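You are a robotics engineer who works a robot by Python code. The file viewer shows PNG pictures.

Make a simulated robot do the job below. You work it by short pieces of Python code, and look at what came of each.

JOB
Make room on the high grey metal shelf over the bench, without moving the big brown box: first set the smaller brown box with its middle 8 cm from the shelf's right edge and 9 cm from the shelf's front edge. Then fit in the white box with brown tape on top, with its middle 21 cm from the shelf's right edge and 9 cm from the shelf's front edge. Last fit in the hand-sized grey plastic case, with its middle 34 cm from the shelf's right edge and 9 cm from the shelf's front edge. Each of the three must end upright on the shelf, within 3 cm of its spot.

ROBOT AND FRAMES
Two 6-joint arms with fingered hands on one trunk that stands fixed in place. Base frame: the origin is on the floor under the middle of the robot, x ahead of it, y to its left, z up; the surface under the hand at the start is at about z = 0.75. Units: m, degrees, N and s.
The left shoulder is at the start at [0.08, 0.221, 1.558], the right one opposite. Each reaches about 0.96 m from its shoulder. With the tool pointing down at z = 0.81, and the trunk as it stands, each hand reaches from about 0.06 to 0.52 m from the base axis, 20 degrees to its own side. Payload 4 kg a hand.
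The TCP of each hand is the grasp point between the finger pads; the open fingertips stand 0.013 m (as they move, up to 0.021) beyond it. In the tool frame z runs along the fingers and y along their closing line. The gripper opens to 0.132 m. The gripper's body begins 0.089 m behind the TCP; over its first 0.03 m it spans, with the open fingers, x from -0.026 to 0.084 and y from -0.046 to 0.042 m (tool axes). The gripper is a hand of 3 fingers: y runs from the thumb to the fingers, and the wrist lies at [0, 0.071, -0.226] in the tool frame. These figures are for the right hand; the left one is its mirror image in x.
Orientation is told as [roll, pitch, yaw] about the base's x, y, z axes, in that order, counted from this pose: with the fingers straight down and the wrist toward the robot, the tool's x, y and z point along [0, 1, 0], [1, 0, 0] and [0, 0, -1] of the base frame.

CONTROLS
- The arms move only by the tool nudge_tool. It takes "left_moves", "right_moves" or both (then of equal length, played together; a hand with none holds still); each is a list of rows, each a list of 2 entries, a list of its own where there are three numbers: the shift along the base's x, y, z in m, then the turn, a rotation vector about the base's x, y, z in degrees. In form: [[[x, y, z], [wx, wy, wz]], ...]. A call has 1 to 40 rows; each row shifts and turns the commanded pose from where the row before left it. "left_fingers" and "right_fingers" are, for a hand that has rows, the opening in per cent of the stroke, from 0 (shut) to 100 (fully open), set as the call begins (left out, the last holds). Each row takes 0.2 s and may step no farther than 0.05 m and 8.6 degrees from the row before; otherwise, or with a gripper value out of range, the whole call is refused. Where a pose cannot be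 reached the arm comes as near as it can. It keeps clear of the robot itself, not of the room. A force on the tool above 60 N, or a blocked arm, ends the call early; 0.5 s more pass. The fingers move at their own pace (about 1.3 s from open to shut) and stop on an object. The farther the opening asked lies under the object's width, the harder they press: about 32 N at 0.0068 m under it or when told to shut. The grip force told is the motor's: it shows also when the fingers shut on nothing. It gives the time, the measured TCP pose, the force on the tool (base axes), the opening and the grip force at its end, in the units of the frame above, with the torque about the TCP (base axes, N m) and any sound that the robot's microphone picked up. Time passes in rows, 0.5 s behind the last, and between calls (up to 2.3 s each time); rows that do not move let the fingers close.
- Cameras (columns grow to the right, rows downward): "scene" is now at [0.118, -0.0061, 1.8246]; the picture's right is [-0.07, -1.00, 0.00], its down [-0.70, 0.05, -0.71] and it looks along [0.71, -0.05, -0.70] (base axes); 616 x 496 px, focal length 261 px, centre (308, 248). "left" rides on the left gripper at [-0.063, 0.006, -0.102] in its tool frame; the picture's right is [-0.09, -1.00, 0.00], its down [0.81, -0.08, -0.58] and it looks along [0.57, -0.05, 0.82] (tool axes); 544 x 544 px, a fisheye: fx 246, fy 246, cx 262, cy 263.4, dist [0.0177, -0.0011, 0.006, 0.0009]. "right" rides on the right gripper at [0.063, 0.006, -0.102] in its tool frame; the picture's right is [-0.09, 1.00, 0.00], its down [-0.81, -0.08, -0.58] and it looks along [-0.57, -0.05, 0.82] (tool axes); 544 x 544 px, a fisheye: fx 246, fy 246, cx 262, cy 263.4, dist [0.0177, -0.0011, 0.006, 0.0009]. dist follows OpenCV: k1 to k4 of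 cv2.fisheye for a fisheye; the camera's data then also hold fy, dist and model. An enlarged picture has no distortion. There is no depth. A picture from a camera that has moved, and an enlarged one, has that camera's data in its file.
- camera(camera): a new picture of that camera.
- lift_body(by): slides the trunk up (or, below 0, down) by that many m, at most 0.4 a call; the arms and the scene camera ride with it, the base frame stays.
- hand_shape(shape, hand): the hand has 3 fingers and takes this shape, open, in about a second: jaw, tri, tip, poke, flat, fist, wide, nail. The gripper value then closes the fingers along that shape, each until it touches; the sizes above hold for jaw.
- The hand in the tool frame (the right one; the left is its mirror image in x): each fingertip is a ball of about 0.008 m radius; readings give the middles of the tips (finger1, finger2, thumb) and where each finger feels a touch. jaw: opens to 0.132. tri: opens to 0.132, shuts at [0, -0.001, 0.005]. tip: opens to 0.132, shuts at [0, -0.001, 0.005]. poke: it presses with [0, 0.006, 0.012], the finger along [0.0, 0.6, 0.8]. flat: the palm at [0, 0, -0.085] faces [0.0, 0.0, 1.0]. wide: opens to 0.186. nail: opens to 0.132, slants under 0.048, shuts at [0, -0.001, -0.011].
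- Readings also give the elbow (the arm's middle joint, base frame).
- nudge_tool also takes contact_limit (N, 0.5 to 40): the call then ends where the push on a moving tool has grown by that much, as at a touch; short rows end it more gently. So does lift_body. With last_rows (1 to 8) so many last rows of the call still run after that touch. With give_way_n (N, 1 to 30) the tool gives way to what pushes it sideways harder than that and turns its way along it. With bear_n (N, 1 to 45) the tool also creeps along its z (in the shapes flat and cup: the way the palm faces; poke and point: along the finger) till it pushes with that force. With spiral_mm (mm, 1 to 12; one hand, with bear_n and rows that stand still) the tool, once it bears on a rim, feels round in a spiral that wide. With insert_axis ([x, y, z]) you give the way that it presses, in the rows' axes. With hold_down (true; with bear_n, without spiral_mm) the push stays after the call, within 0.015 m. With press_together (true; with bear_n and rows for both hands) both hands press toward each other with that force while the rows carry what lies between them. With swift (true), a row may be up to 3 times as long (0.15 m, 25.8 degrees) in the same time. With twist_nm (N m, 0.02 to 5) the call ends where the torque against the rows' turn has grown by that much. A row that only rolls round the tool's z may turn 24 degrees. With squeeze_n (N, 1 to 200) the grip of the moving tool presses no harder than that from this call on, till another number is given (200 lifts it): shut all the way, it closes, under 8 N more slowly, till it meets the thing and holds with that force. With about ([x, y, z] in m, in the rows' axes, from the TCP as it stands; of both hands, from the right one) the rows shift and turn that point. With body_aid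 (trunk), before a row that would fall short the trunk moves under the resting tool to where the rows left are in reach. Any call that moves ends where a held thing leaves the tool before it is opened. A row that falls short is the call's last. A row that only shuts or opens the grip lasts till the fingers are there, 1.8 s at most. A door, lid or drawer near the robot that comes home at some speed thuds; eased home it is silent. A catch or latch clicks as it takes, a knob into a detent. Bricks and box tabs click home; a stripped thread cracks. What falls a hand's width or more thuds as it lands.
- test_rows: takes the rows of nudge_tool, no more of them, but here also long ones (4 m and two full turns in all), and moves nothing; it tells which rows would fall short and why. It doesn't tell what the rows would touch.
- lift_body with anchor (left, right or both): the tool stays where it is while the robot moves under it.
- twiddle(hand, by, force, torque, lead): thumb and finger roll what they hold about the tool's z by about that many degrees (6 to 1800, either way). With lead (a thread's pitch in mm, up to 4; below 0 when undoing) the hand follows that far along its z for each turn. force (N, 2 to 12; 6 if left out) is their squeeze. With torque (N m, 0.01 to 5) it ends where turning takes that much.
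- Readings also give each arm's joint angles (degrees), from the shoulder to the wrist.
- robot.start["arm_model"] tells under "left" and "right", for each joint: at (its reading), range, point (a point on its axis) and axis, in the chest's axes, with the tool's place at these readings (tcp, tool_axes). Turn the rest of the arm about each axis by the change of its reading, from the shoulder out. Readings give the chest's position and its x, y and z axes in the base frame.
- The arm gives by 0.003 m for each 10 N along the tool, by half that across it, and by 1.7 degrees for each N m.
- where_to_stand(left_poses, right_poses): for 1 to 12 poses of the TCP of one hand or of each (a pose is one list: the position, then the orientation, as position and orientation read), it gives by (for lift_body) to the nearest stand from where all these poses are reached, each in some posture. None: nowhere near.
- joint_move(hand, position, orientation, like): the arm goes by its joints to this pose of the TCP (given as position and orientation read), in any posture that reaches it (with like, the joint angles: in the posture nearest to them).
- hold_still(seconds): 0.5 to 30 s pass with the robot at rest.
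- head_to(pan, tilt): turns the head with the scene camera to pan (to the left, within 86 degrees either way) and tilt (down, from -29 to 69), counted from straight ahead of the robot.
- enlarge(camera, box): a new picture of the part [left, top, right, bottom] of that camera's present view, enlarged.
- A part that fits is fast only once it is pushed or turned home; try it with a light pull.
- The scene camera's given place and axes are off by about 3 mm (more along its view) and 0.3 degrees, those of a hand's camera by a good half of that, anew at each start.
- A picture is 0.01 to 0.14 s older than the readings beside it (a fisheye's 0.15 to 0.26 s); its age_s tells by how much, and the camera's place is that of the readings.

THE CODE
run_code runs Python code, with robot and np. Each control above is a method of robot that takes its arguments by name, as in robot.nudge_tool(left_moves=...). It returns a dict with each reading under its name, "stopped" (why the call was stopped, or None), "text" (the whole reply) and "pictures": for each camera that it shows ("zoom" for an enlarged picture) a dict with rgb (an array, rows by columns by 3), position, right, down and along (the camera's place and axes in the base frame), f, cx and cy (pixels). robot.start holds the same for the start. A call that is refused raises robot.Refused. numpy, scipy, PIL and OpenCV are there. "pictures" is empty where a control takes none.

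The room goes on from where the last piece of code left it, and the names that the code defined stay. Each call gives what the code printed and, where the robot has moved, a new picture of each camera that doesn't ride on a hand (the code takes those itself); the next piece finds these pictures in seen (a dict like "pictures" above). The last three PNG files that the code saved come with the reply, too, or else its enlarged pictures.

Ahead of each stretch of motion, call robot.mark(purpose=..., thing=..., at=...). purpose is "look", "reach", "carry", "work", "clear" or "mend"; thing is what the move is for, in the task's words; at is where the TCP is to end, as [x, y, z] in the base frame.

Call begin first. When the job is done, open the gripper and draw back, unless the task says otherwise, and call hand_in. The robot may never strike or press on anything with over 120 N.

Request:
begin()

```text
The code runs in /workdir/runs/start0.
time_s: 0.0
left_position: [0.6002, 0.221, 0.9417]
left_orientation: [0.0, 0.2, 0.0]
left_force: [-0.4, -0.7, 0.3]
left_wrist_torque: [0.01, 0.04, 0.03]
left_grip_width: 0.1319
left_gripper_force: 0.0
left_shape: jaw
left_fingertips: [[-0.0118, 0.0739, 0.0053], [0.0119, 0.0739, 0.0053], [-0.0004, -0.0749, 0.0038]]
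left_joint angles: [0.0, 38.8, 0.0, 37.1, 0.0, -115.8, 0.0]
left_elbow: [0.3437, 0.2214, 1.2884]
right_position: [0.6012, -0.222, 0.9427]
right_orientation: [0.0, 0.0, 0.0]
right_force: [0.6, 0.8, -0.3]
right_wrist_torque: [-0.01, 0.0, 0.0]
right_grip_width: 0.1319
right_gripper_force: 0.0
right_shape: jaw
right_fingertips: [[0.012, 0.0744, 0.0047], [-0.0119, 0.074, 0.0048], [0.0001, -0.0745, 0.0044]]
right_joint angles: [0.0, 38.8, 0.0, 37.3, 0.0, -115.9, 0.0]
right_elbow: [0.3443, -0.22, 1.2928]
trunk travel left (down, up): [-0.811, 0.029]
chest position: [0.0054, -0.0002, 1.5573]
chest axes: [[1.0, 0.0, -0.0036], [0.0, 1.0, 0.0], [0.0036, 0.0, 1.0]]
head pan, tilt: [-4.2, 44.5]
at 0 s; pictures: scene
```

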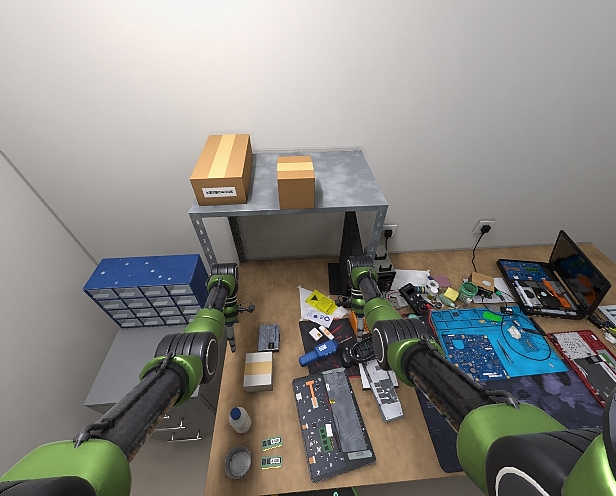

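```python
print({k:v for k,v in robot.start.items() if k not in('pictures','text')})
p=robot.start['pictures']['scene']
print({k:v for k,v in p.items() if k!='rgb'})
z1=robot.enlarge(camera='scene',box=[180,115,400,275])
z2=robot.enlarge(camera='scene',box=[215,300,325,410])
print({k:v for k,v in z1['pictures']['zoom'].items() if k!='rgb'}, z1['pictures']['zoom']['rgb'].shape)
print(z1['text'])
```

```text
{'stopped': None, 'time_s': 0.0, 'left_position': [0.6002, 0.221, 0.9417], 'left_orientation': [0.0, 0.2, 0.0], 'left_force': [-0.4, -0.7, 0.3], 'left_wrist_torque': [0.01, 0.04, 0.03], 'left_grip_width': 0.1319, 'left_gripper_force': 0.0, 'left_shape': 'jaw', 'left_fingertips': [[-0.0118, 0.0739, 0.0053], [0.0119, 0.0739, 0.0053], [-0.0004, -0.0749, 0.0038]], 'left_joint angles': [0.0, 38.8, 0.0, 37.1, 0.0, -115.8, 0.0], 'left_elbow': [0.3437, 0.2214, 1.2884], 'right_position': [0.6012, -0.222, 0.9427], 'right_orientation': [0.0, 0.0, 0.0], 'right_force': [0.6, 0.8, -0.3], 'right_wrist_torque': [-0.01, 0.0, 0.0], 'right_grip_width': 0.1319, 'right_gripper_force': 0.0, 'right_shape': 'jaw', 'right_fingertips': [[0.012, 0.0744, 0.0047], [-0.0119, 0.074, 0.0048], [0.0001, -0.0745, 0.0044]], 'right_joint angles': [0.0, 38.8, 0.0, 37.3, 0.0, -115.9, 0.0], 'right_elbow': [0.3443, -0.22, 1.2928], 'trunk travel left (down, up)': [-0.811, 0.029], 'chest position': [0.0054, -0.0002, 1.5573], 'chest axes': [[1.0, 0.0, -0.0036], [0.0, 1.0, 0.0], [0.0036, 0.0, 1.0]], 'head pan, tilt': [-4.2, 44.5], 'arm_model': {'left': {'at': [0.0, 38.83, 0.0, 37.07, 0.0, -115.76, 0.0], 'range': [[-107.0, 107.0], [-66.0, 124.0], [0.0, 0.0], [2.0, 147.0], [-164.0, 164.0], [-115.0, 115.0], [-172.0, 172.0]], 'point': [[0.074, 0.2208, 0.104], [0.0744, 0.2208, 0.0004], [0.1452, 0.2208, -0.087], [0.34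, 0.2208, -0.267], [0.4372, 0.2208, -0.3301], [0.6629, 0.2208, -0.386], [0.6182, 0.2208, -0.4398]], 'axis': [[-0.0036, 0.0, 1.0], [0.0, -1.0, 0.0], [0.0, 0.0, 0.0], [0.0, -1.0, 0.0], [-0.9707, 0.0, 0.2401], [0.0, -1.0, -0.0001], [0.6382, -0.0001, 0.7699]], 'slides': [False, False, False, False, False, False, False], 'tcp': [0.5936, 0.2208, -0.612], 'tool_axes': [[0.0, 1.0, 0.0001], [1.0, 0.0, 0.006], [0.006, 0.0001, -1.0]]}, 'right': {'at': [0.0, 38.76, 0.0, 37.32, -0.01, -115.95, 0.0], 'range': [[-107.0, 107.0], [-66.0, 124.0], [0.0, 0.0], [2.0, 147.0], [-164.0, 164.0], [-115.0, 115.0], [-172.0, 172.0]], 'point': [[0.074, -0.2208, 0.104], [0.0744, -0.2208, 0.0004], [0.1451, -0.2208, -0.0871], [0.3397, -0.2208, -0.2673], [0.437, -0.2208, -0.3301], [0.663, -0.2208, -0.3852], [0.6183, -0.2208, -0.4391]], 'axis': [[0.0036, 0.0, -1.0], [0.0, -1.0, 0.0], [0.0, 0.0, 0.0], [0.0, -1.0, 0.0], [0.9715, 0.0, -0.237], [0.0, -1.0, 0.0001], [-0.6382, -0.0001, -0.7699]], 'slides': [False, False, False, False, False, False, False], 'tcp': [0.5936, -0.2209, -0.6113], 'tool_axes': [[0.0, 1.0, -0.0001], [1.0, 0.0, 0.006], [0.006, -0.0001, -1.0]]}}}
{'position': array([ 0.118 , -0.0061,  1.8246]), 'right': array([-7.380e-02, -9.973e-01,  3.000e-04]), 'down': array([-0.7018,  0.0518, -0.7105]), 'along': array([ 0.7085, -0.0526, -0.7037]), 'f': 260.7, 'cx': 308.0, 'cy': 248.0, 'age_s': 0.047}
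{'position': array([ 0.118 , -0.0061,  1.8246]), 'right': array([-7.380e-02, -9.973e-01,  3.000e-04]), 'down': array([-0.7018,  0.0518, -0.7105]), 'along': array([ 0.7085, -0.0526, -0.7037]), 'f': 730.1, 'cx': 358.4, 'cy': 396.4, 'age_s': 0.047} (496, 616, 3)
2.80 times; it has an f, cx and cy of its own
at 0 s; pictures: 002_zoom.png, 003_zoom.png
```

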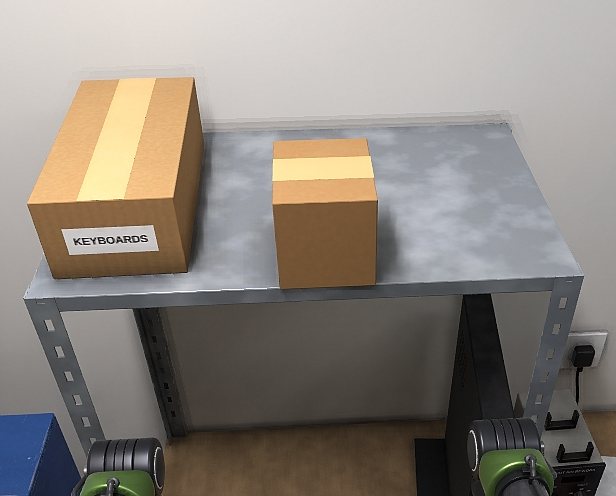

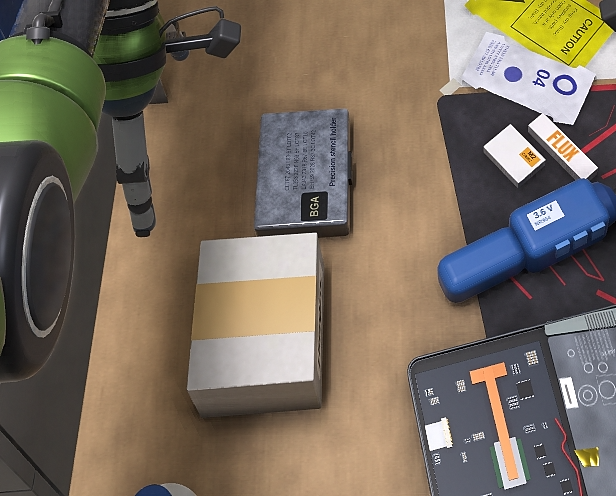

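```python
from PIL import Image
import cv2
L0=robot.camera(camera='left')['pictures']['left']
R0=robot.camera(camera='right')['pictures']['right']
S0=robot.start['pictures']['scene']
for n,p in(('L0',L0),('R0',R0)):
    print({k:v for k,v in p.items() if k!='rgb'})
    Image.fromarray(p['rgb']).resize((1088,1088),Image.LANCZOS).save(n+'.png')
Image.fromarray(S0['rgb']).resize((1232,992),Image.LANCZOS).save('S0.png')
Z1=z1['pictures']['zoom'];Z2=z2['pictures']['zoom']
```

```text
{'position': array([0.6056, 0.1586, 1.0447]), 'right': array([-0.9958, -0.092 ,  0.    ]), 'down': array([-0.0752,  0.8153,  0.5742]), 'along': array([-0.0528,  0.5717, -0.8188]), 'f': 246.0, 'cx': 262.0, 'cy': 263.4, 'fy': 246.0, 'dist': array([ 0.0177, -0.0011,  0.006 ,  0.0009]), 'model': 'fisheye', 'age_s': 0.194}
{'position': array([ 0.6058, -0.1575,  1.0448]), 'right': array([ 9.956e-01, -9.430e-02, -5.000e-04]), 'down': array([-0.0768, -0.814 ,  0.5757]), 'along': array([-0.0547, -0.5731, -0.8176]), 'f': 246.0, 'cx': 262.0, 'cy': 263.4, 'fy': 246.0, 'dist': array([ 0.0177, -0.0011,  0.006 ,  0.0009]), 'model': 'fisheye', 'age_s': 0.219}
at 0 s; pictures: L0.png, R0.png, S0.png
```

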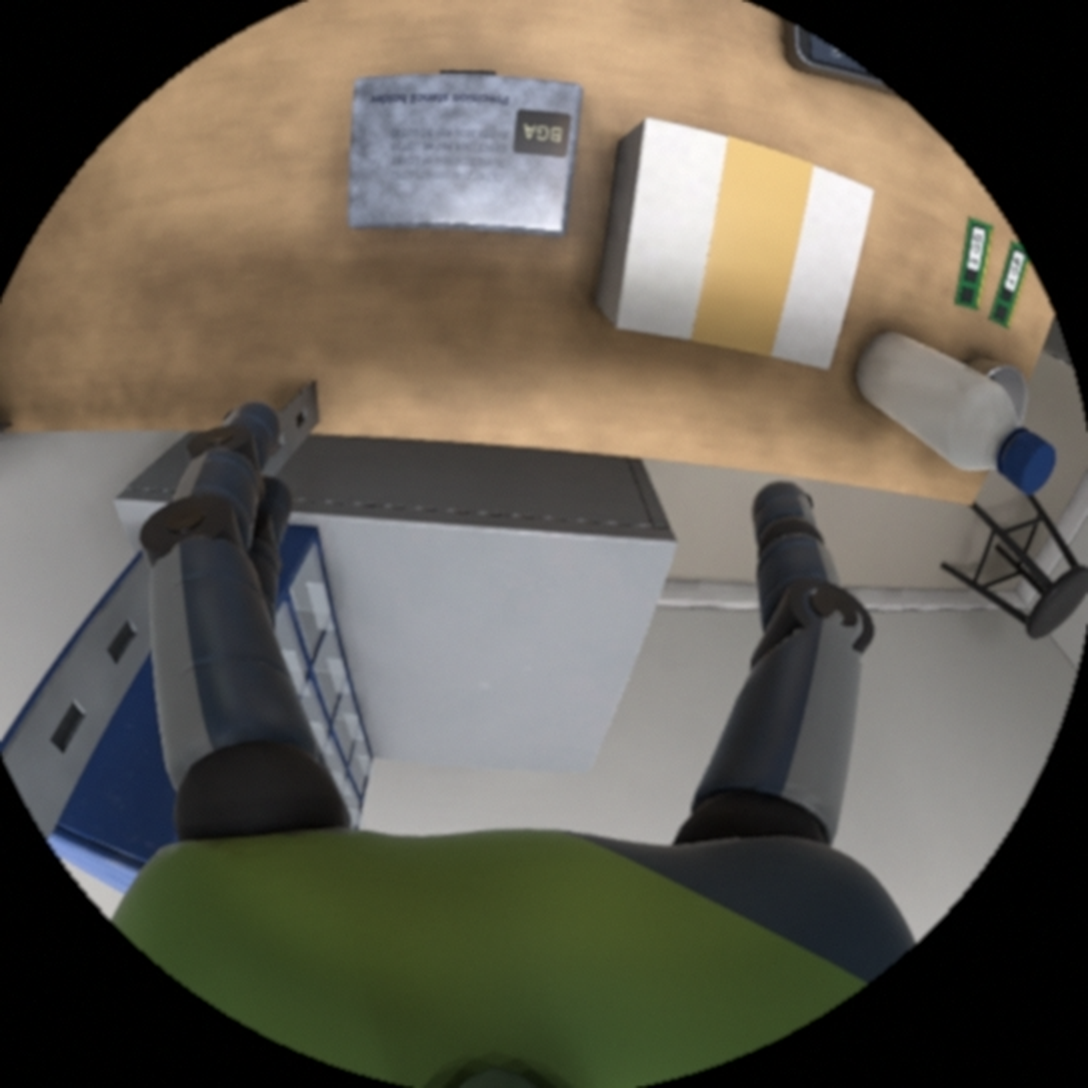

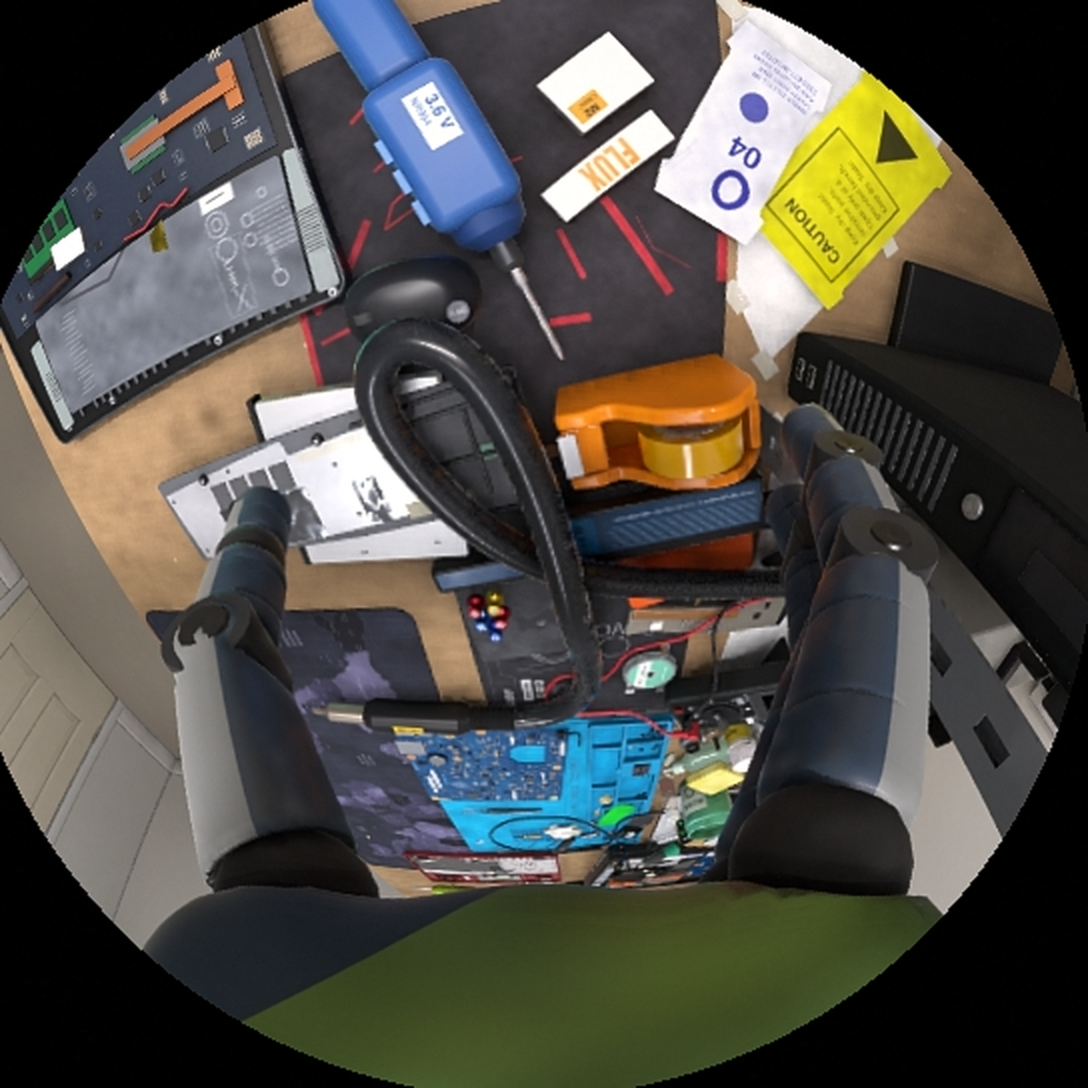

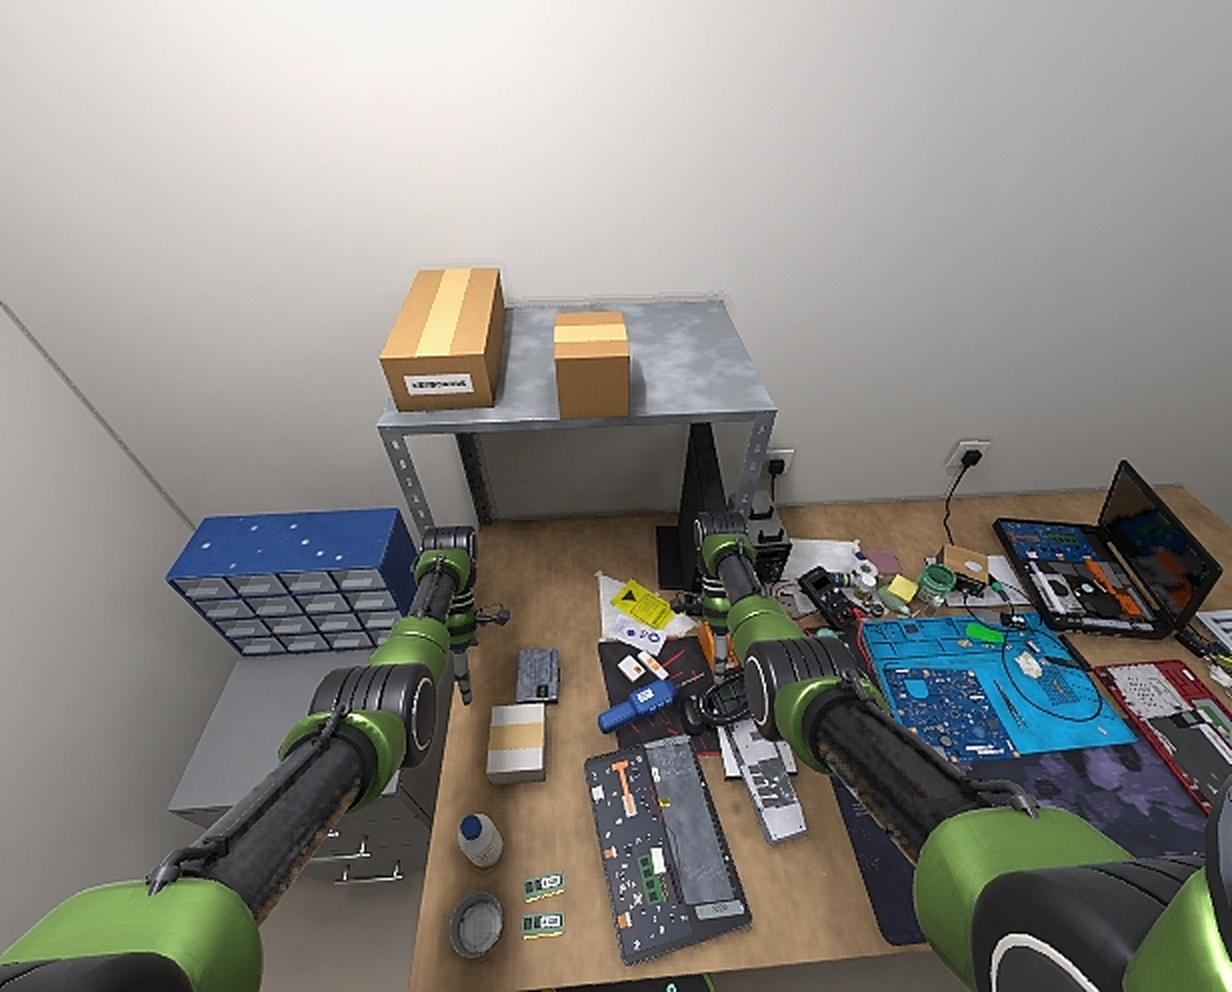

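```python
def ray(p,u,v):
    if p.get('model')=='fisheye':
        x=(u-p['cx'])/p['f']; y=(v-p['cy'])/p['fy']
        thd=np.hypot(x,y); k=p['dist']; th=thd
        for _ in range(20):
            f=th*(1+k[0]*th**2+k[1]*th**4+k[2]*th**6+k[3]*th**8)-thd
            df=1+3*k[0]*th**2+5*k[1]*th**4+7*k[2]*th**6+9*k[3]*th**8
            th-=f/df
        s=np.sin(th)/max(thd,1e-9)
        d=x*s*p['right']+y*s*p['down']+np.cos(th)*p['along']
    else:
        d=(u-p['cx'])/p['f']*p['right']+(v-p['cy'])/p['f']*p['down']+p['along']
    return np.array(p['position']),d/np.linalg.norm(d)
def proj(p,P):
    d=np.array(P)-p['position']; x,y,z=d@p['right'],d@p['down'],d@p['along']
    if p.get('model')=='fisheye':
        r=np.hypot(x,y); th=np.arctan2(r,z); k=p['dist']
        thd=th*(1+k[0]*th**2+k[1]*th**4+k[2]*th**6+k[3]*th**8)
        return np.array([p['cx']+p['f']*thd*x/r,p['cy']+p['fy']*thd*y/r])
    return np.array([p['cx']+p['f']*x/z,p['cy']+p['f']*y/z])
def onz(p,u,v,z):
    o,d=ray(p,u,v); return o+d*(z-o[2])/d[2]
def onx(p,u,v,x):
    o,d=ray(p,u,v); return o+d*(x-o[0])/d[0]
def tri(*obs):
    A=np.zeros((3,3));b=np.zeros(3);rs=[]
    for p,u,v in obs:
        o,d=ray(p,u,v);M=np.eye(3)-np.outer(d,d);A+=M;b+=M@o;rs.append((o,M))
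    P=np.linalg.solve(A,b)
    return P,[round(float(np.linalg.norm(M@(P-o))),4) for o,M in rs]
np.set_printoptions(precision=4,suppress=True)
ZL=robot.enlarge(camera='left',box=[160,10,450,210])['pictures']['zoom']
print({k:v for k,v in ZL.items() if k!='rgb'},ZL['rgb'].shape)
Z3=robot.enlarge(camera='scene',box=[225,315,305,395])['pictures']['zoom']
Image.fromarray(ZL['rgb']).resize((ZL['rgb'].shape[1]*2,ZL['rgb'].shape[0]*2),Image.LANCZOS).save('ZL.png')
Image.fromarray(Z3['rgb']).resize((1232,992),Image.LANCZOS).save('Z3.png')
Image.fromarray(Z1['rgb']).resize((1232,992),Image.LANCZOS).save('Z1.png')
```

```text
{'position': array([0.6056, 0.1586, 1.0447]), 'right': array([-0.9958, -0.092 ,  0.    ]), 'down': array([-0.0752,  0.8153,  0.5742]), 'along': array([-0.0528,  0.5717, -0.8188]), 'f': 191.6, 'cx': 133.0, 'cy': 410.7, 'age_s': 0.194} (544, 544, 3)
at 0 s; pictures: ZL.png, Z3.png, Z1.png
```

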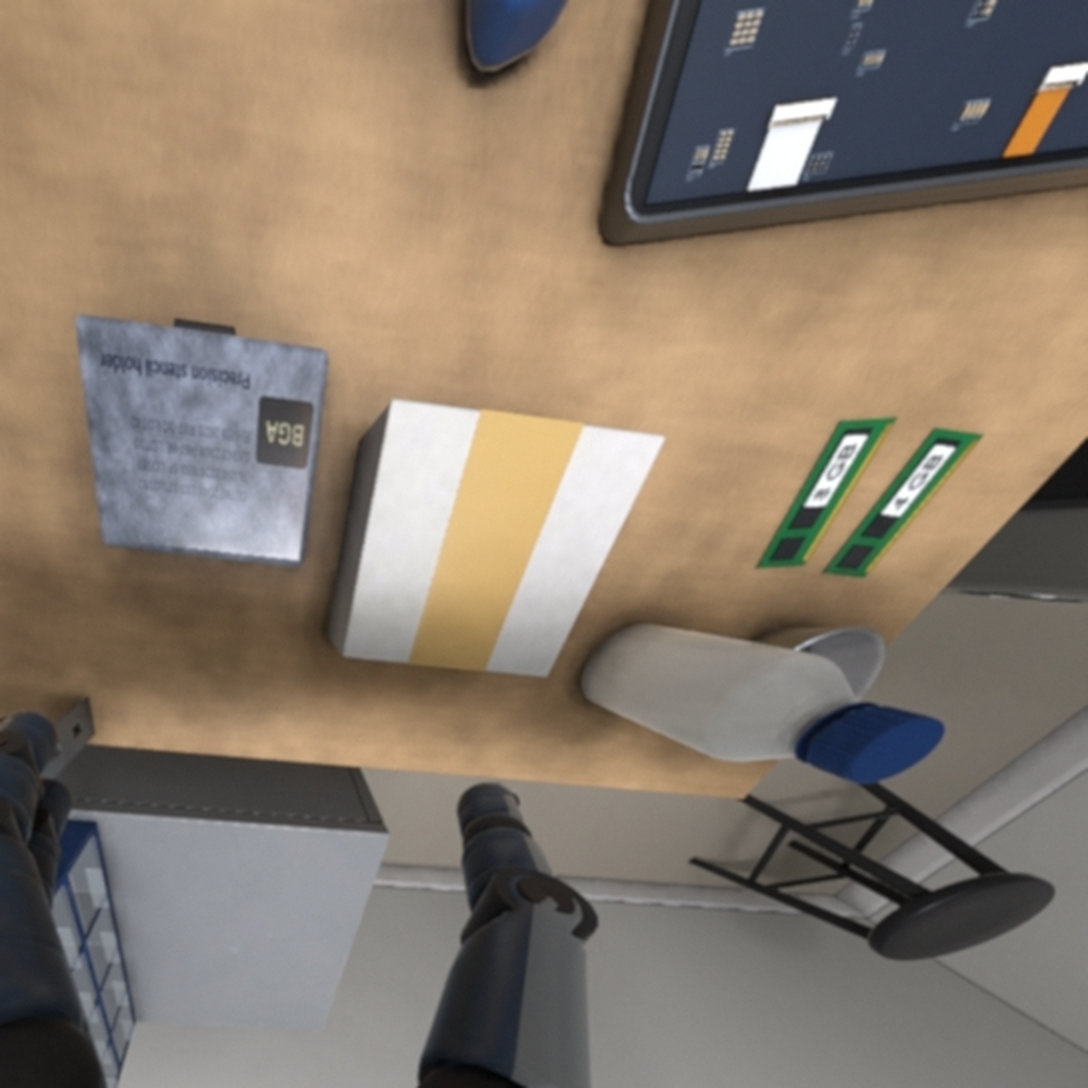

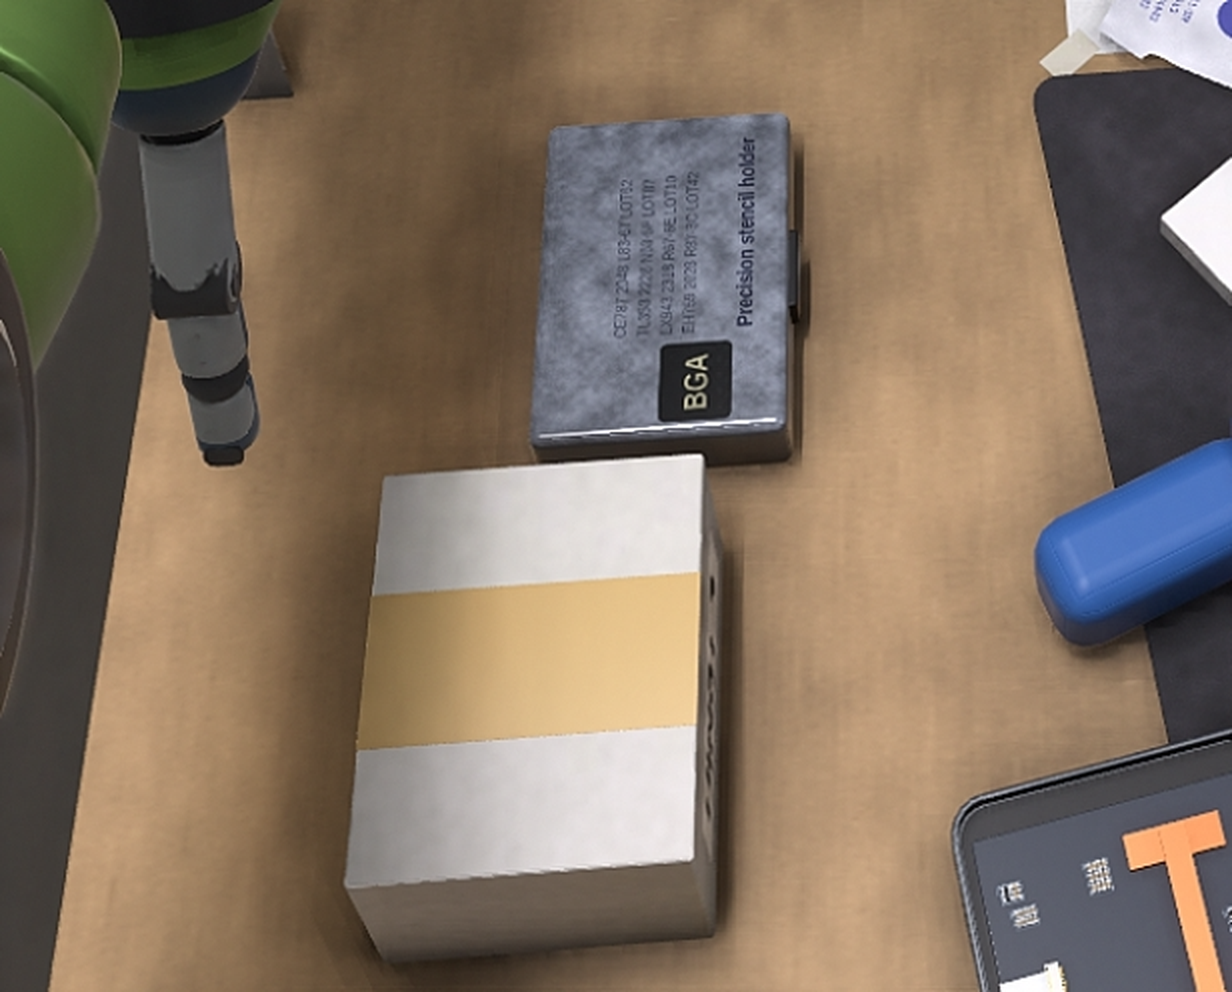

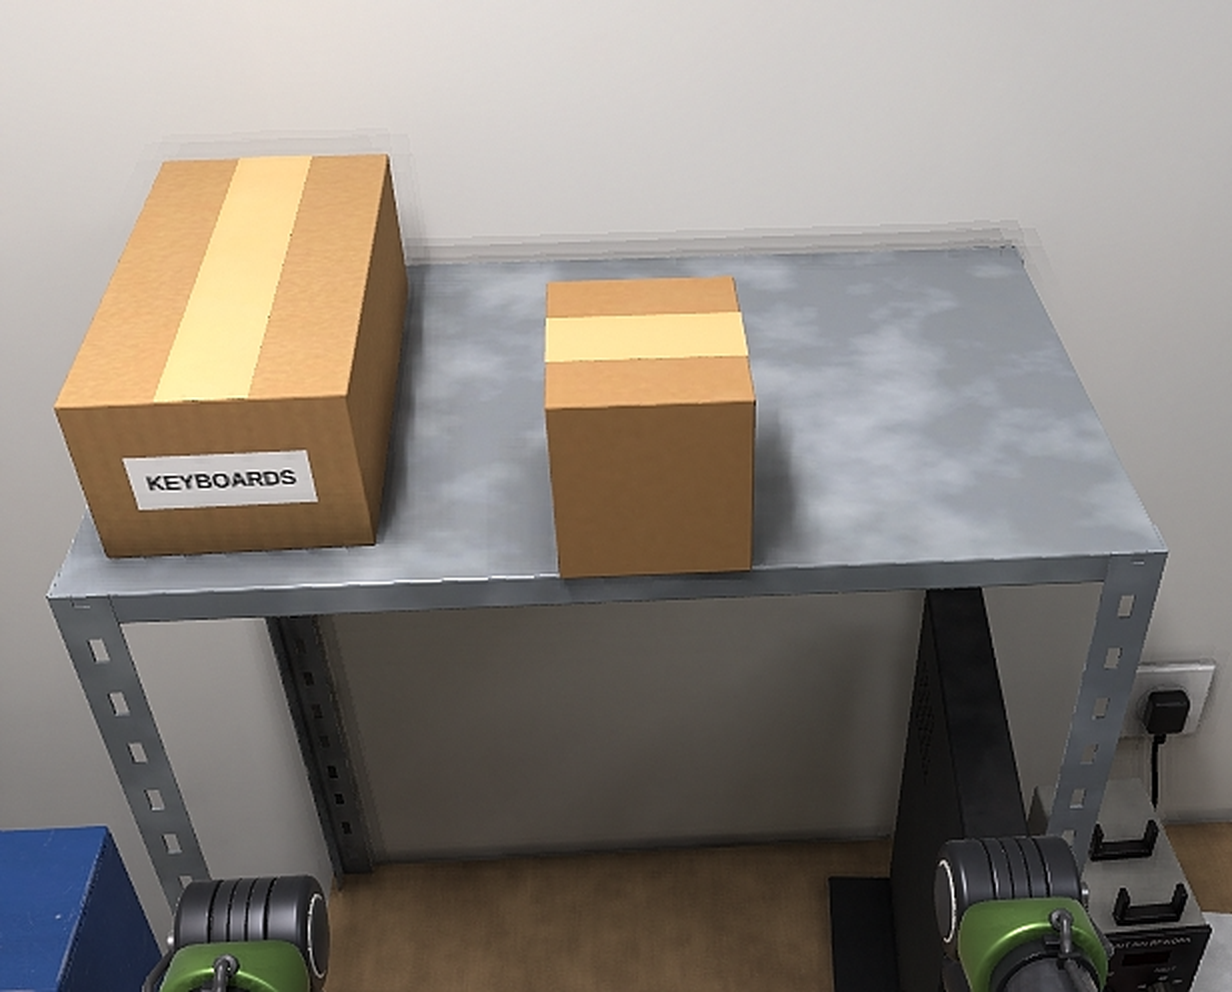

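```python
def T2(a,b): return tri((Z3,a[0]/2,a[1]/2),(ZL,b[0]/2,b[1]/2))
print('white')
for a,b in [((384,477),(343,656)),((703,454),(392,400)),((693,860),(664,436)),((345,887),(550,677))]:
    print(T2(a,b))
print('case')
for a,b in [((549,127),(103,544)),((789,113),(77,315)),((786,428),(328,350)),((531,442),(301,563))]:
    print(T2(a,b))
print('post foot',T2((293,96),(90,699)))
print('white bottom', onz(Z3,714/2,936/2,.75),onz(Z3,385/2,962/2,.75))
print('case bottom', onz(Z3,792/2,459/2,.75),onz(Z3,537/2,464/2,.75))
print('post', onz(Z3,293/2,96/2,.75),onz(ZL,90/2,699/2,.75),onz(ZL,94/2,735/2,.75))
print('back post',onz(Z1,370/2,870/2,.75),onz(Z1,340/2,872/2,.75),onz(Z1,338/2,890/2,.75))
print('wall base',onz(Z1,400/2,862/2,.75),onz(Z1,880/2,838/2,.75))
for z in(1.25,1.28,1.3,1.32,1.35):
    print(z,[onz(Z1,u/2,v/2,z) for u,v in[(48,596),(1167,551),(1017,247)]])
```

```text
white
(array([0.5614, 0.1989, 0.8306]), [0.0001, 0.0001])
(array([0.5619, 0.1029, 0.8264]), [0.0025, 0.0025])
(array([0.4454, 0.1026, 0.8229]), [0.0014, 0.0014])
(array([0.4448, 0.1999, 0.8264]), [0.0001, 0.0001])
case
(array([0.6892, 0.1606, 0.8064]), [0.0025, 0.0025])
(array([0.6986, 0.0799, 0.7835]), [0.0043, 0.0043])
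(array([0.5864, 0.0804, 0.7854]), [0.0027, 0.0027])
(array([0.5863, 0.1608, 0.7924]), [0.0006, 0.0006])
post foot (array([0.7139, 0.2487, 0.7952]), [0.0023, 0.0023])
white bottom [0.4476 0.1021 0.75  ] [0.4477 0.2013 0.75  ]
case bottom [0.5934 0.0791 0.75  ] [0.598  0.1646 0.75  ]
post [0.7419 0.2619 0.75  ] [0.7316 0.2626 0.75  ] [0.7334 0.292  0.75  ]
back post [1.1166 0.265  0.75  ] [1.1161 0.2944 0.75  ] [1.0922 0.2937 0.75  ]
wall base [1.1253 0.2361 0.75  ] [ 1.1228 -0.2467  0.75  ]
1.25 [array([0.9088, 0.3692, 1.25  ]), array([ 0.9044, -0.3676,  1.25  ]), array([ 1.3715, -0.3694,  1.25  ])]
1.28 [array([0.8675, 0.3496, 1.28  ]), array([ 0.8634, -0.3487,  1.28  ]), array([ 1.3061, -0.3505,  1.28  ])]
1.3 [array([0.84  , 0.3366, 1.3   ]), array([ 0.836 , -0.3362,  1.3   ]), array([ 1.2624, -0.3378,  1.3   ])]
1.32 [array([0.8125, 0.3235, 1.32  ]), array([ 0.8086, -0.3236,  1.32  ]), array([ 1.2188, -0.3252,  1.32  ])]
1.35 [array([0.7712, 0.3039, 1.35  ]), array([ 0.7676, -0.3047,  1.35  ]), array([ 1.1534, -0.3062,  1.35  ])]
at 0 s; pictures: none, as the robot has not moved
```

```python
for a,b in [((731,340),(260,397)),((731,417),(312,402)),((659,422),(307,468)),((660,342),(256,463))]:
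    print(T2(a,b))
Za=robot.enlarge(camera='scene',box=[258,140,338,220])['pictures']['zoom']
Zb=robot.enlarge(camera='scene',box=[320,138,400,218])['pictures']['zoom']
Zc=robot.enlarge(camera='scene',box=[180,130,270,230])['pictures']['zoom']
for n,p in(('Za',Za),('Zb',Zb),('Zc',Zc)):
    Image.fromarray(p['rgb']).resize((1232,992),Image.LANCZOS).save(n+'.png'); print(p['f'],p['cx'],p['cy'])
```

```text
(array([0.6153, 0.0985, 0.7904]), [0.0029, 0.0029])
(array([0.5908, 0.0979, 0.7879]), [0.0022, 0.0022])
(array([0.5896, 0.121 , 0.7912]), [0.0021, 0.0021])
(array([0.6149, 0.1215, 0.7943]), [0.0026, 0.0026])
1616.6 370.0 669.6
1616.6 -14.4 682.0
1293.3 719.7 585.3
at 0 s; pictures: Za.png, Zb.png, Zc.png
```

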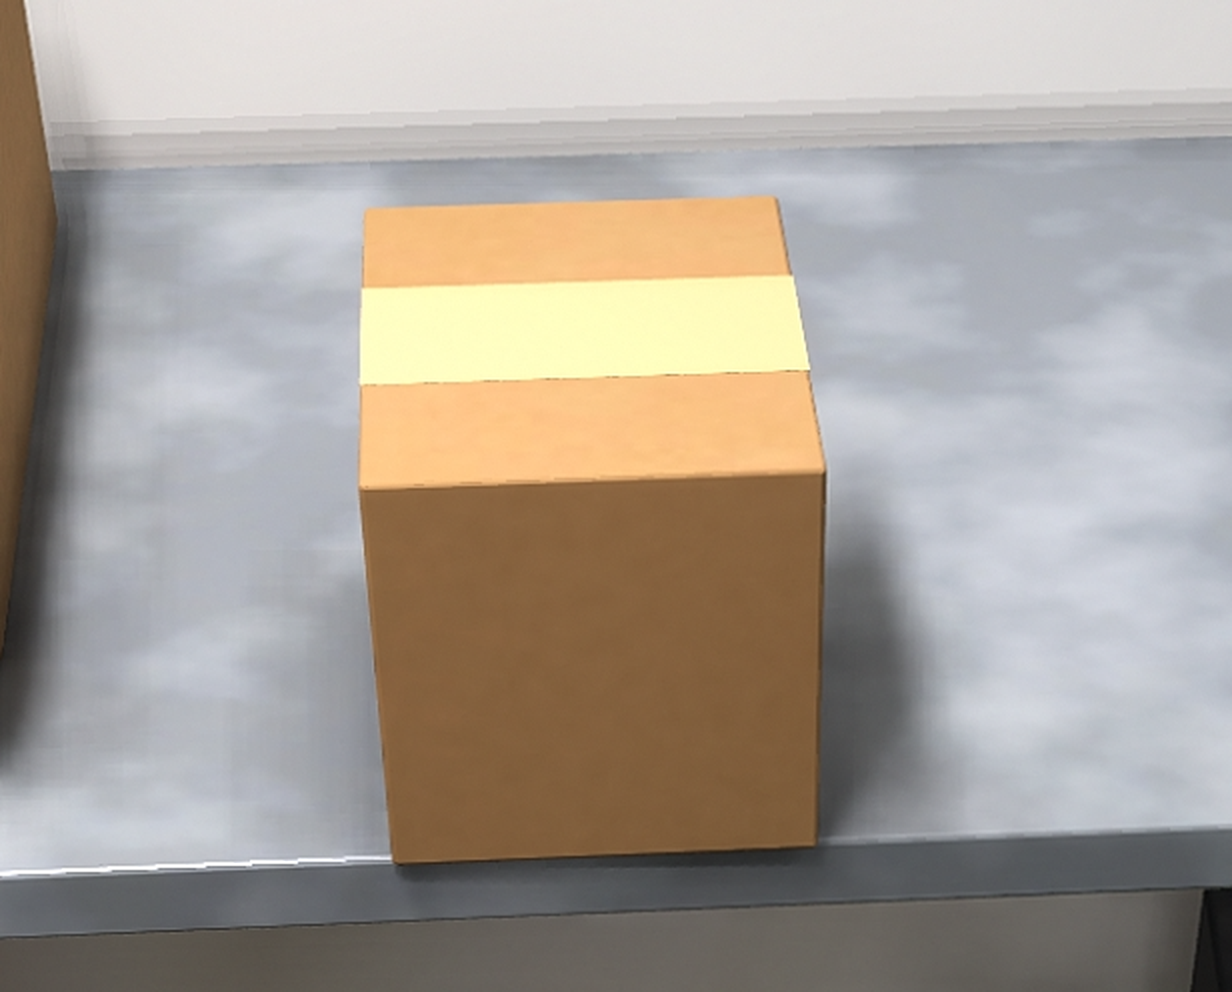

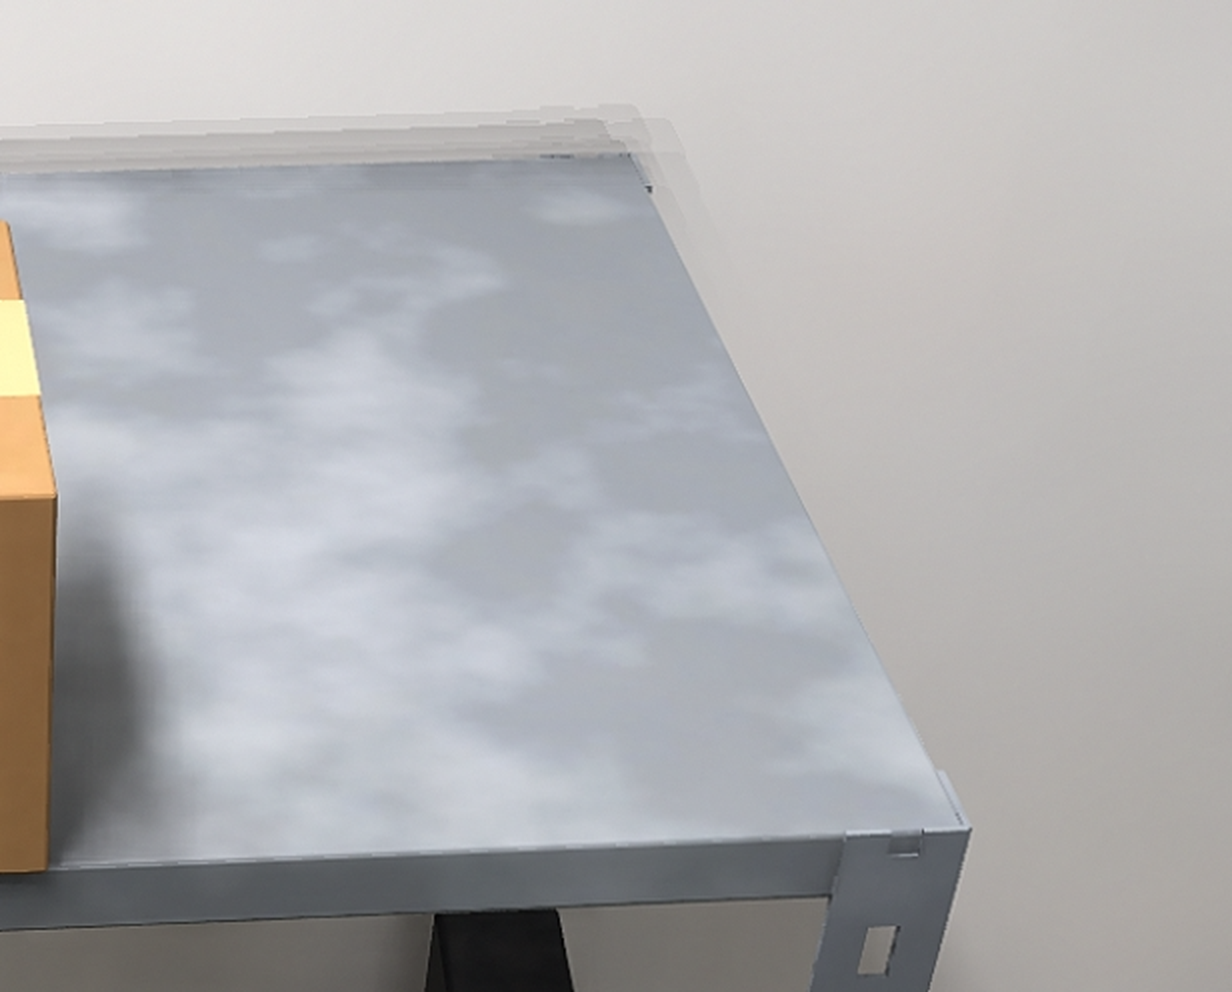

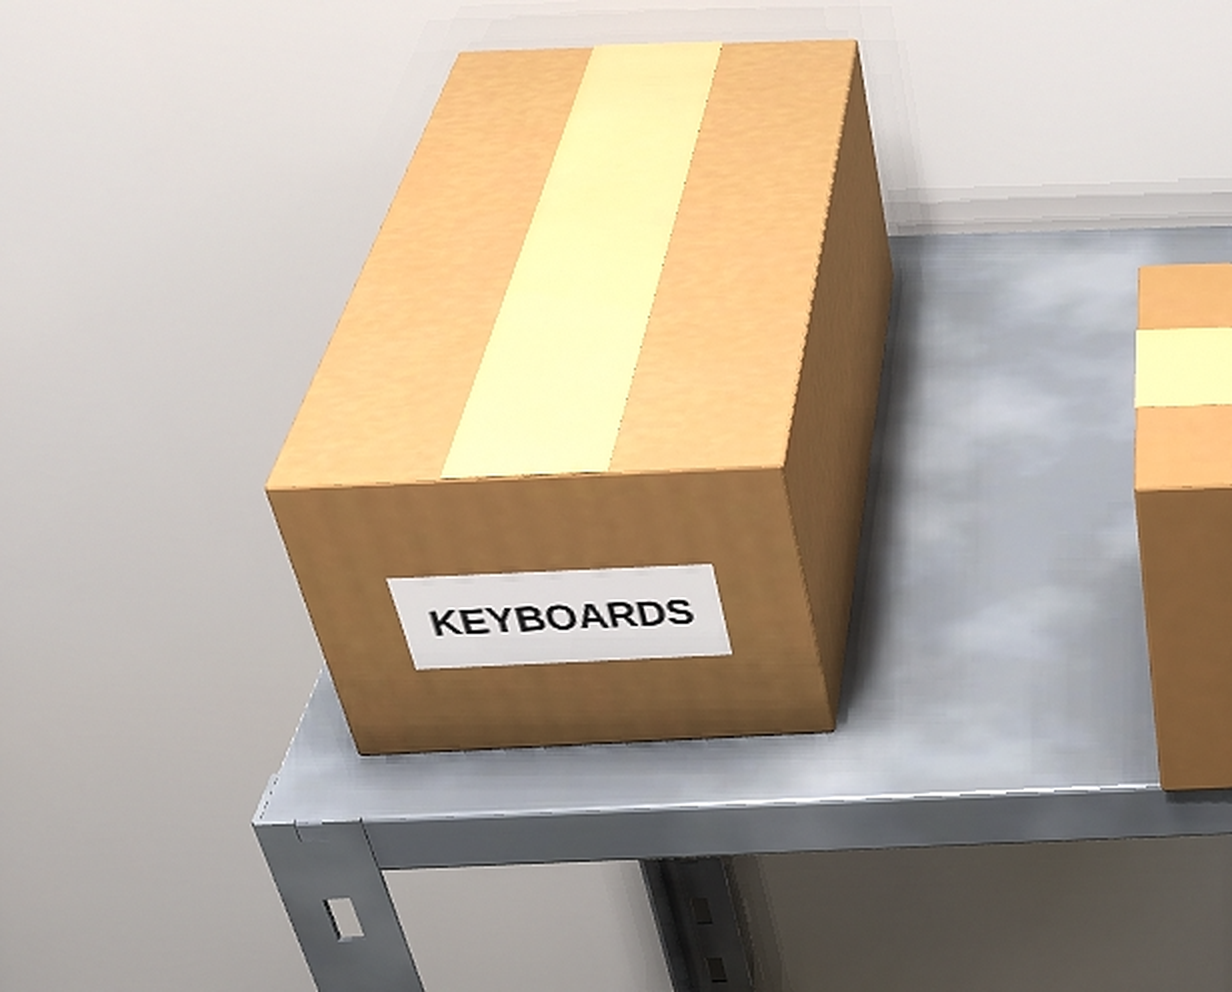

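```python
for zs in (1.365,1.375):
    print('zs',zs)
    f=lambda p,u,v,z=zs: onz(p,u/2,v/2,z)
    print('shelf FL,FR,BR',f(Zc,254,823),f(Zb,970,829),f(Zb,630,154),'post inner L',f(Zc,361,820))
    a,b=f(Za,393,864),f(Za,816,846); print('small bottom',a,b)
    ta,tb=onx(Za,359/2,489/2,a[0]),onx(Za,826/2,470/2,b[0]); print('top front',ta,tb)
    zt=(ta[2]+tb[2])/2; print('top back',f(Za,365,209,zt),f(Za,777,196,zt))
    a,b=f(Zc,360,754),f(Zc,834,730); print('big bottom',a,b)
    ta,tb=onx(Zc,266/2,490/2,a[0]),onx(Zc,783/2,467/2,b[0]); print('top front',ta,tb)
    zt=(ta[2]+tb[2])/2; print('top back',f(Zc,459,53,zt),f(Zc,857,40,zt))

from scipy.spatial.transform import Rotation as Rot
from scipy.optimize import least_squares
AM=robot.start['arm_model']
R_0=np.array([[0,1,0],[1,0,0],[0,0,-1.]]).T
def R_of(rpy): return Rot.from_euler('xyz',rpy,degrees=True).as_matrix()@R_0
def rpy_of(R): return Rot.from_matrix(R@R_0.T).as_euler('xyz',degrees=True)
CH=np.array(robot.start['chest position']); CA=np.array(robot.start['chest axes']).T
def fk(h,q,ch=None):
    ch=CH if ch is None else ch
    m=AM[h];R=np.eye(3);t=np.zeros(3);pts=[]
    for i in range(7):
        p=np.array(m['point'][i]);a=np.array(m['axis'][i])
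        pts.append(ch+CA@(R@p+t))
        if i==2: continue
        Ri=Rot.from_rotvec(a/np.linalg.norm(a)*np.radians(q[i]-m['at'][i])).as_matrix()
        t=t+R@(p-Ri@p);R=R@Ri
    return ch+CA@(R@np.array(m['tcp'])+t),CA@R@np.array(m['tool_axes']).T,np.array(pts)
IDX=[0,1,3,4,5,6]
def ik(h,P,R,q0,ch=None):
    rg=np.array(AM[h]['range'])[IDX]
    def full(x): q=np.zeros(7);q[IDX]=x;return q
    def res(x):
        p,r,_=fk(h,full(x),ch); return np.r_[p-P,0.2*Rot.from_matrix(r@R.T).as_rotvec()]
    x0=np.clip(np.array(q0,float)[IDX],rg[:,0]+.01,rg[:,1]-.01)
    s=least_squares(res,x0,bounds=(rg[:,0],rg[:,1]),x_scale=50)
    return full(s.x),np.linalg.norm(s.fun)
def ik_all(h,P,R,n=14,ch=None):
    rng=np.random.default_rng(0);out=[]
    for i in range(n):
        q0=[0,60,0,60,rng.uniform(-160,160),rng.uniform(-110,110),rng.uniform(-170,170)]
        q,e=ik(h,np.array(P),R,q0,ch)
        if e<1e-3 and not any(np.abs(q-o).max()<2 for o in out): out.append(q)
    return out
print(fk('right',robot.start['right_joint angles']))
```

```text
zs 1.365
shelf FL,FR,BR [0.7501 0.2942 1.365 ] [ 0.7468 -0.2957  1.365 ] [ 1.1219 -0.295   1.365 ] post inner L [0.7492 0.2633 1.365 ]
small bottom [0.7465 0.0298 1.365 ] [ 0.7463 -0.0709  1.365 ]
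top front [0.7465 0.0297 1.4643] [ 0.7463 -0.0714  1.4648]
top back [0.8789 0.0295 1.4645] [ 0.8786 -0.0716  1.4645]
big bottom [0.7826 0.2709 1.365 ] [0.7847 0.1296 1.365 ]
top front [0.7826 0.2709 1.4539] [0.7847 0.1292 1.4539]
top back [1.0893 0.277  1.4539] [1.0909 0.1347 1.4539]
zs 1.375
shelf FL,FR,BR [0.7363 0.2877 1.375 ] [ 0.7331 -0.2894  1.375 ] [ 1.1    -0.2888  1.375 ] post inner L [0.7355 0.2575 1.375 ]
small bottom [0.7328 0.029  1.375 ] [ 0.7326 -0.0695  1.375 ]
top front [0.7328 0.0289 1.4722] [ 0.7326 -0.07    1.4726]
top back [0.8624 0.0287 1.4724] [ 0.862  -0.0702  1.4724]
big bottom [0.7682 0.2649 1.375 ] [0.7702 0.1266 1.375 ]
top front [0.7682 0.2649 1.4619] [0.7702 0.1263 1.462 ]
top back [1.0682 0.2708 1.4619] [1.0697 0.1316 1.4619]
(array([ 0.5973, -0.2211,  0.9441]), array([[ 0.    ,  1.    ,  0.0036],
       [ 1.    , -0.    ,  0.0001],
       [ 0.0001,  0.0036, -1.    ]]), array([[ 0.0798, -0.221 ,  1.661 ],
       [ 0.0798, -0.221 ,  1.5574],
       [ 0.1502, -0.221 ,  1.4697],
       [ 0.3443, -0.221 ,  1.289 ],
       [ 0.4414, -0.221 ,  1.2258],
       [ 0.6672, -0.221 ,  1.17  ],
       [ 0.6224, -0.221 ,  1.1162]]))
at 0 s; pictures: none, as the robot has not moved
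```

```python
def Rt(h,tilt,yaw=0):
    s,c=np.sin(np.radians(tilt)),np.cos(np.radians(tilt))
    z=np.array([s,0,-c]); y=np.array([0,-1. if h=='right' else 1.,0]); x=np.cross(y,z)
    return Rot.from_euler('z',yaw,degrees=True).as_matrix()@np.c_[x,y,z]
np.set_printoptions(precision=3,suppress=True,linewidth=160)
for name,h,P in [('brown pick','right',(0.80,-0.02,1.425)),('brown put','right',(0.825,-0.212,1.425)),('white pick','left',(0.503,0.151,0.795)),('white put','left',(0.83,-0.082,1.415)),('case pick','left',(0.643,0.121,0.772)),('case put','left',(0.83,0.048,1.392))]:
    for t in (15,30,45,60,75):
        print(name,t,[ (np.round(q).tolist(),fk(h,q)[2][3].round(2).tolist()) for q in ik_all(h,P,Rt(h,t),8)])
```

```text
brown pick 15 [([-11.0, 73.0, 0.0, 51.0, 37.0, -99.0, 110.0], [0.44, -0.15, 1.48]), ([-11.0, 73.0, 0.0, 51.0, -143.0, 99.0, -70.0], [0.44, -0.15, 1.48])]
brown pick 30 [([-12.0, 61.0, 0.0, 72.0, -147.0, 95.0, -74.0], [0.42, -0.15, 1.41]), ([-12.0, 61.0, 0.0, 72.0, 33.0, -95.0, 106.0], [0.42, -0.15, 1.41])]
brown pick 45 [([-13.0, 52.0, 0.0, 86.0, -150.0, 87.0, -81.0], [0.39, -0.15, 1.36]), ([-13.0, 52.0, 0.0, 86.0, 30.0, -87.0, 99.0], [0.39, -0.15, 1.36])]
brown pick 60 [([-14.0, 43.0, 0.0, 95.0, -151.0, 76.0, -90.0], [0.36, -0.15, 1.31]), ([-14.0, 43.0, 0.0, 95.0, 29.0, -76.0, 90.0], [0.36, -0.15, 1.31])]
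brown pick 75 [([-15.0, 35.0, 0.0, 99.0, -150.0, 61.0, -102.0], [0.32, -0.16, 1.27]), ([-15.0, 35.0, 0.0, 99.0, 30.0, -61.0, 78.0], [0.32, -0.16, 1.27])]
brown put 15 [([5.0, 77.0, 0.0, 43.0, 43.0, -104.0, 96.0], [0.45, -0.25, 1.51]), ([5.0, 77.0, 0.0, 43.0, -137.0, 104.0, -84.0], [0.45, -0.25, 1.51])]
brown put 30 [([6.0, 64.0, 0.0, 67.0, 44.0, -101.0, 94.0], [0.43, -0.26, 1.42]), ([6.0, 64.0, 0.0, 68.0, -136.0, 101.0, -86.0], [0.43, -0.26, 1.42])]
brown put 45 [([6.0, 54.0, 0.0, 82.0, -136.0, 94.0, -92.0], [0.4, -0.25, 1.36]), ([6.0, 54.0, 0.0, 82.0, 44.0, -94.0, 88.0], [0.4, -0.25, 1.36])]
brown put 60 [([6.0, 44.0, 0.0, 92.0, -134.0, 83.0, -102.0], [0.37, -0.25, 1.32]), ([6.0, 44.0, 0.0, 92.0, 46.0, -83.0, 78.0], [0.37, -0.25, 1.32])]
brown put 75 [([7.0, 37.0, 0.0, 96.0, -129.0, 70.0, -116.0], [0.33, -0.25, 1.28]), ([7.0, 37.0, 0.0, 96.0, 51.0, -70.0, 64.0], [0.33, -0.25, 1.28])]
white pick 15 [([0.0, 5.0, 0.0, 61.0, -133.0, 61.0, -118.0], [0.15, 0.22, 1.19]), ([0.0, 5.0, 0.0, 61.0, 47.0, -61.0, 62.0], [0.15, 0.22, 1.19])]
white pick 30 [([0.0, -2.0, 0.0, 65.0, -123.0, 50.0, -135.0], [0.1, 0.22, 1.18]), ([0.0, -2.0, 0.0, 65.0, 57.0, -50.0, 45.0], [0.1, 0.22, 1.18])]
white pick 45 [([0.0, -5.0, 0.0, 60.0, -102.0, 41.0, -164.0], [0.08, 0.22, 1.18]), ([0.0, -5.0, 0.0, 60.0, 78.0, -41.0, 16.0], [0.08, 0.22, 1.18])]
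white pick 60 [([0.0, -3.0, 0.0, 47.0, -72.0, 43.0, 156.0], [0.1, 0.22, 1.18]), ([0.0, -3.0, 0.0, 47.0, 108.0, -43.0, -24.0], [0.1, 0.22, 1.18])]
white pick 75 []
white put 15 []
white put 30 [([-20.0, 70.0, 0.0, 51.0, 29.0, -81.0, 105.0], [0.42, 0.1, 1.47]), ([-20.0, 70.0, 0.0, 51.0, -151.0, 81.0, -75.0], [0.42, 0.1, 1.47])]
white put 45 [([-21.0, 59.0, 0.0, 69.0, 24.0, -75.0, 100.0], [0.4, 0.1, 1.4]), ([-21.0, 59.0, 0.0, 69.0, -156.0, 75.0, -80.0], [0.4, 0.1, 1.4])]
white put 60 [([-23.0, 50.0, 0.0, 79.0, -158.0, 64.0, -88.0], [0.37, 0.1, 1.34]), ([-23.0, 50.0, 0.0, 79.0, 22.0, -64.0, 92.0], [0.37, 0.1, 1.34])]
white put 75 [([-24.0, 42.0, 0.0, 83.0, -157.0, 50.0, -99.0], [0.34, 0.11, 1.31]), ([-24.0, 42.0, 0.0, 83.0, 23.0, -50.0, 81.0], [0.34, 0.11, 1.31])]
case pick 15 []
case pick 30 []
case pick 45 []
case pick 60 []
case pick 75 []
case put 15 [([-8.0, 76.0, 0.0, 39.0, 37.0, -93.0, 102.0], [0.45, 0.17, 1.5]), ([-8.0, 76.0, 0.0, 39.0, -143.0, 93.0, -78.0], [0.45, 0.17, 1.5])]
case put 30 [([-9.0, 62.0, 0.0, 65.0, -145.0, 91.0, -80.0], [0.42, 0.17, 1.41]), ([-9.0, 62.0, 0.0, 65.0, 35.0, -91.0, 100.0], [0.42, 0.17, 1.41])]
case put 45 [([-10.0, 52.0, 0.0, 80.0, -147.0, 83.0, -86.0], [0.39, 0.17, 1.35]), ([-10.0, 52.0, 0.0, 80.0, 33.0, -83.0, 94.0], [0.39, 0.17, 1.35])]
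case put 60 [([-10.0, 43.0, 0.0, 89.0, -147.0, 71.0, -96.0], [0.36, 0.17, 1.31]), ([-10.0, 43.0, 0.0, 89.0, 33.0, -71.0, 84.0], [0.36, 0.17, 1.31])]
case put 75 [([-11.0, 35.0, 0.0, 92.0, -144.0, 56.0, -109.0], [0.32, 0.17, 1.27]), ([-11.0, 35.0, 0.0, 92.0, 36.0, -56.0, 71.0], [0.32, 0.17, 1.27])]
at 0 s; pictures: none, as the robot has not moved
```

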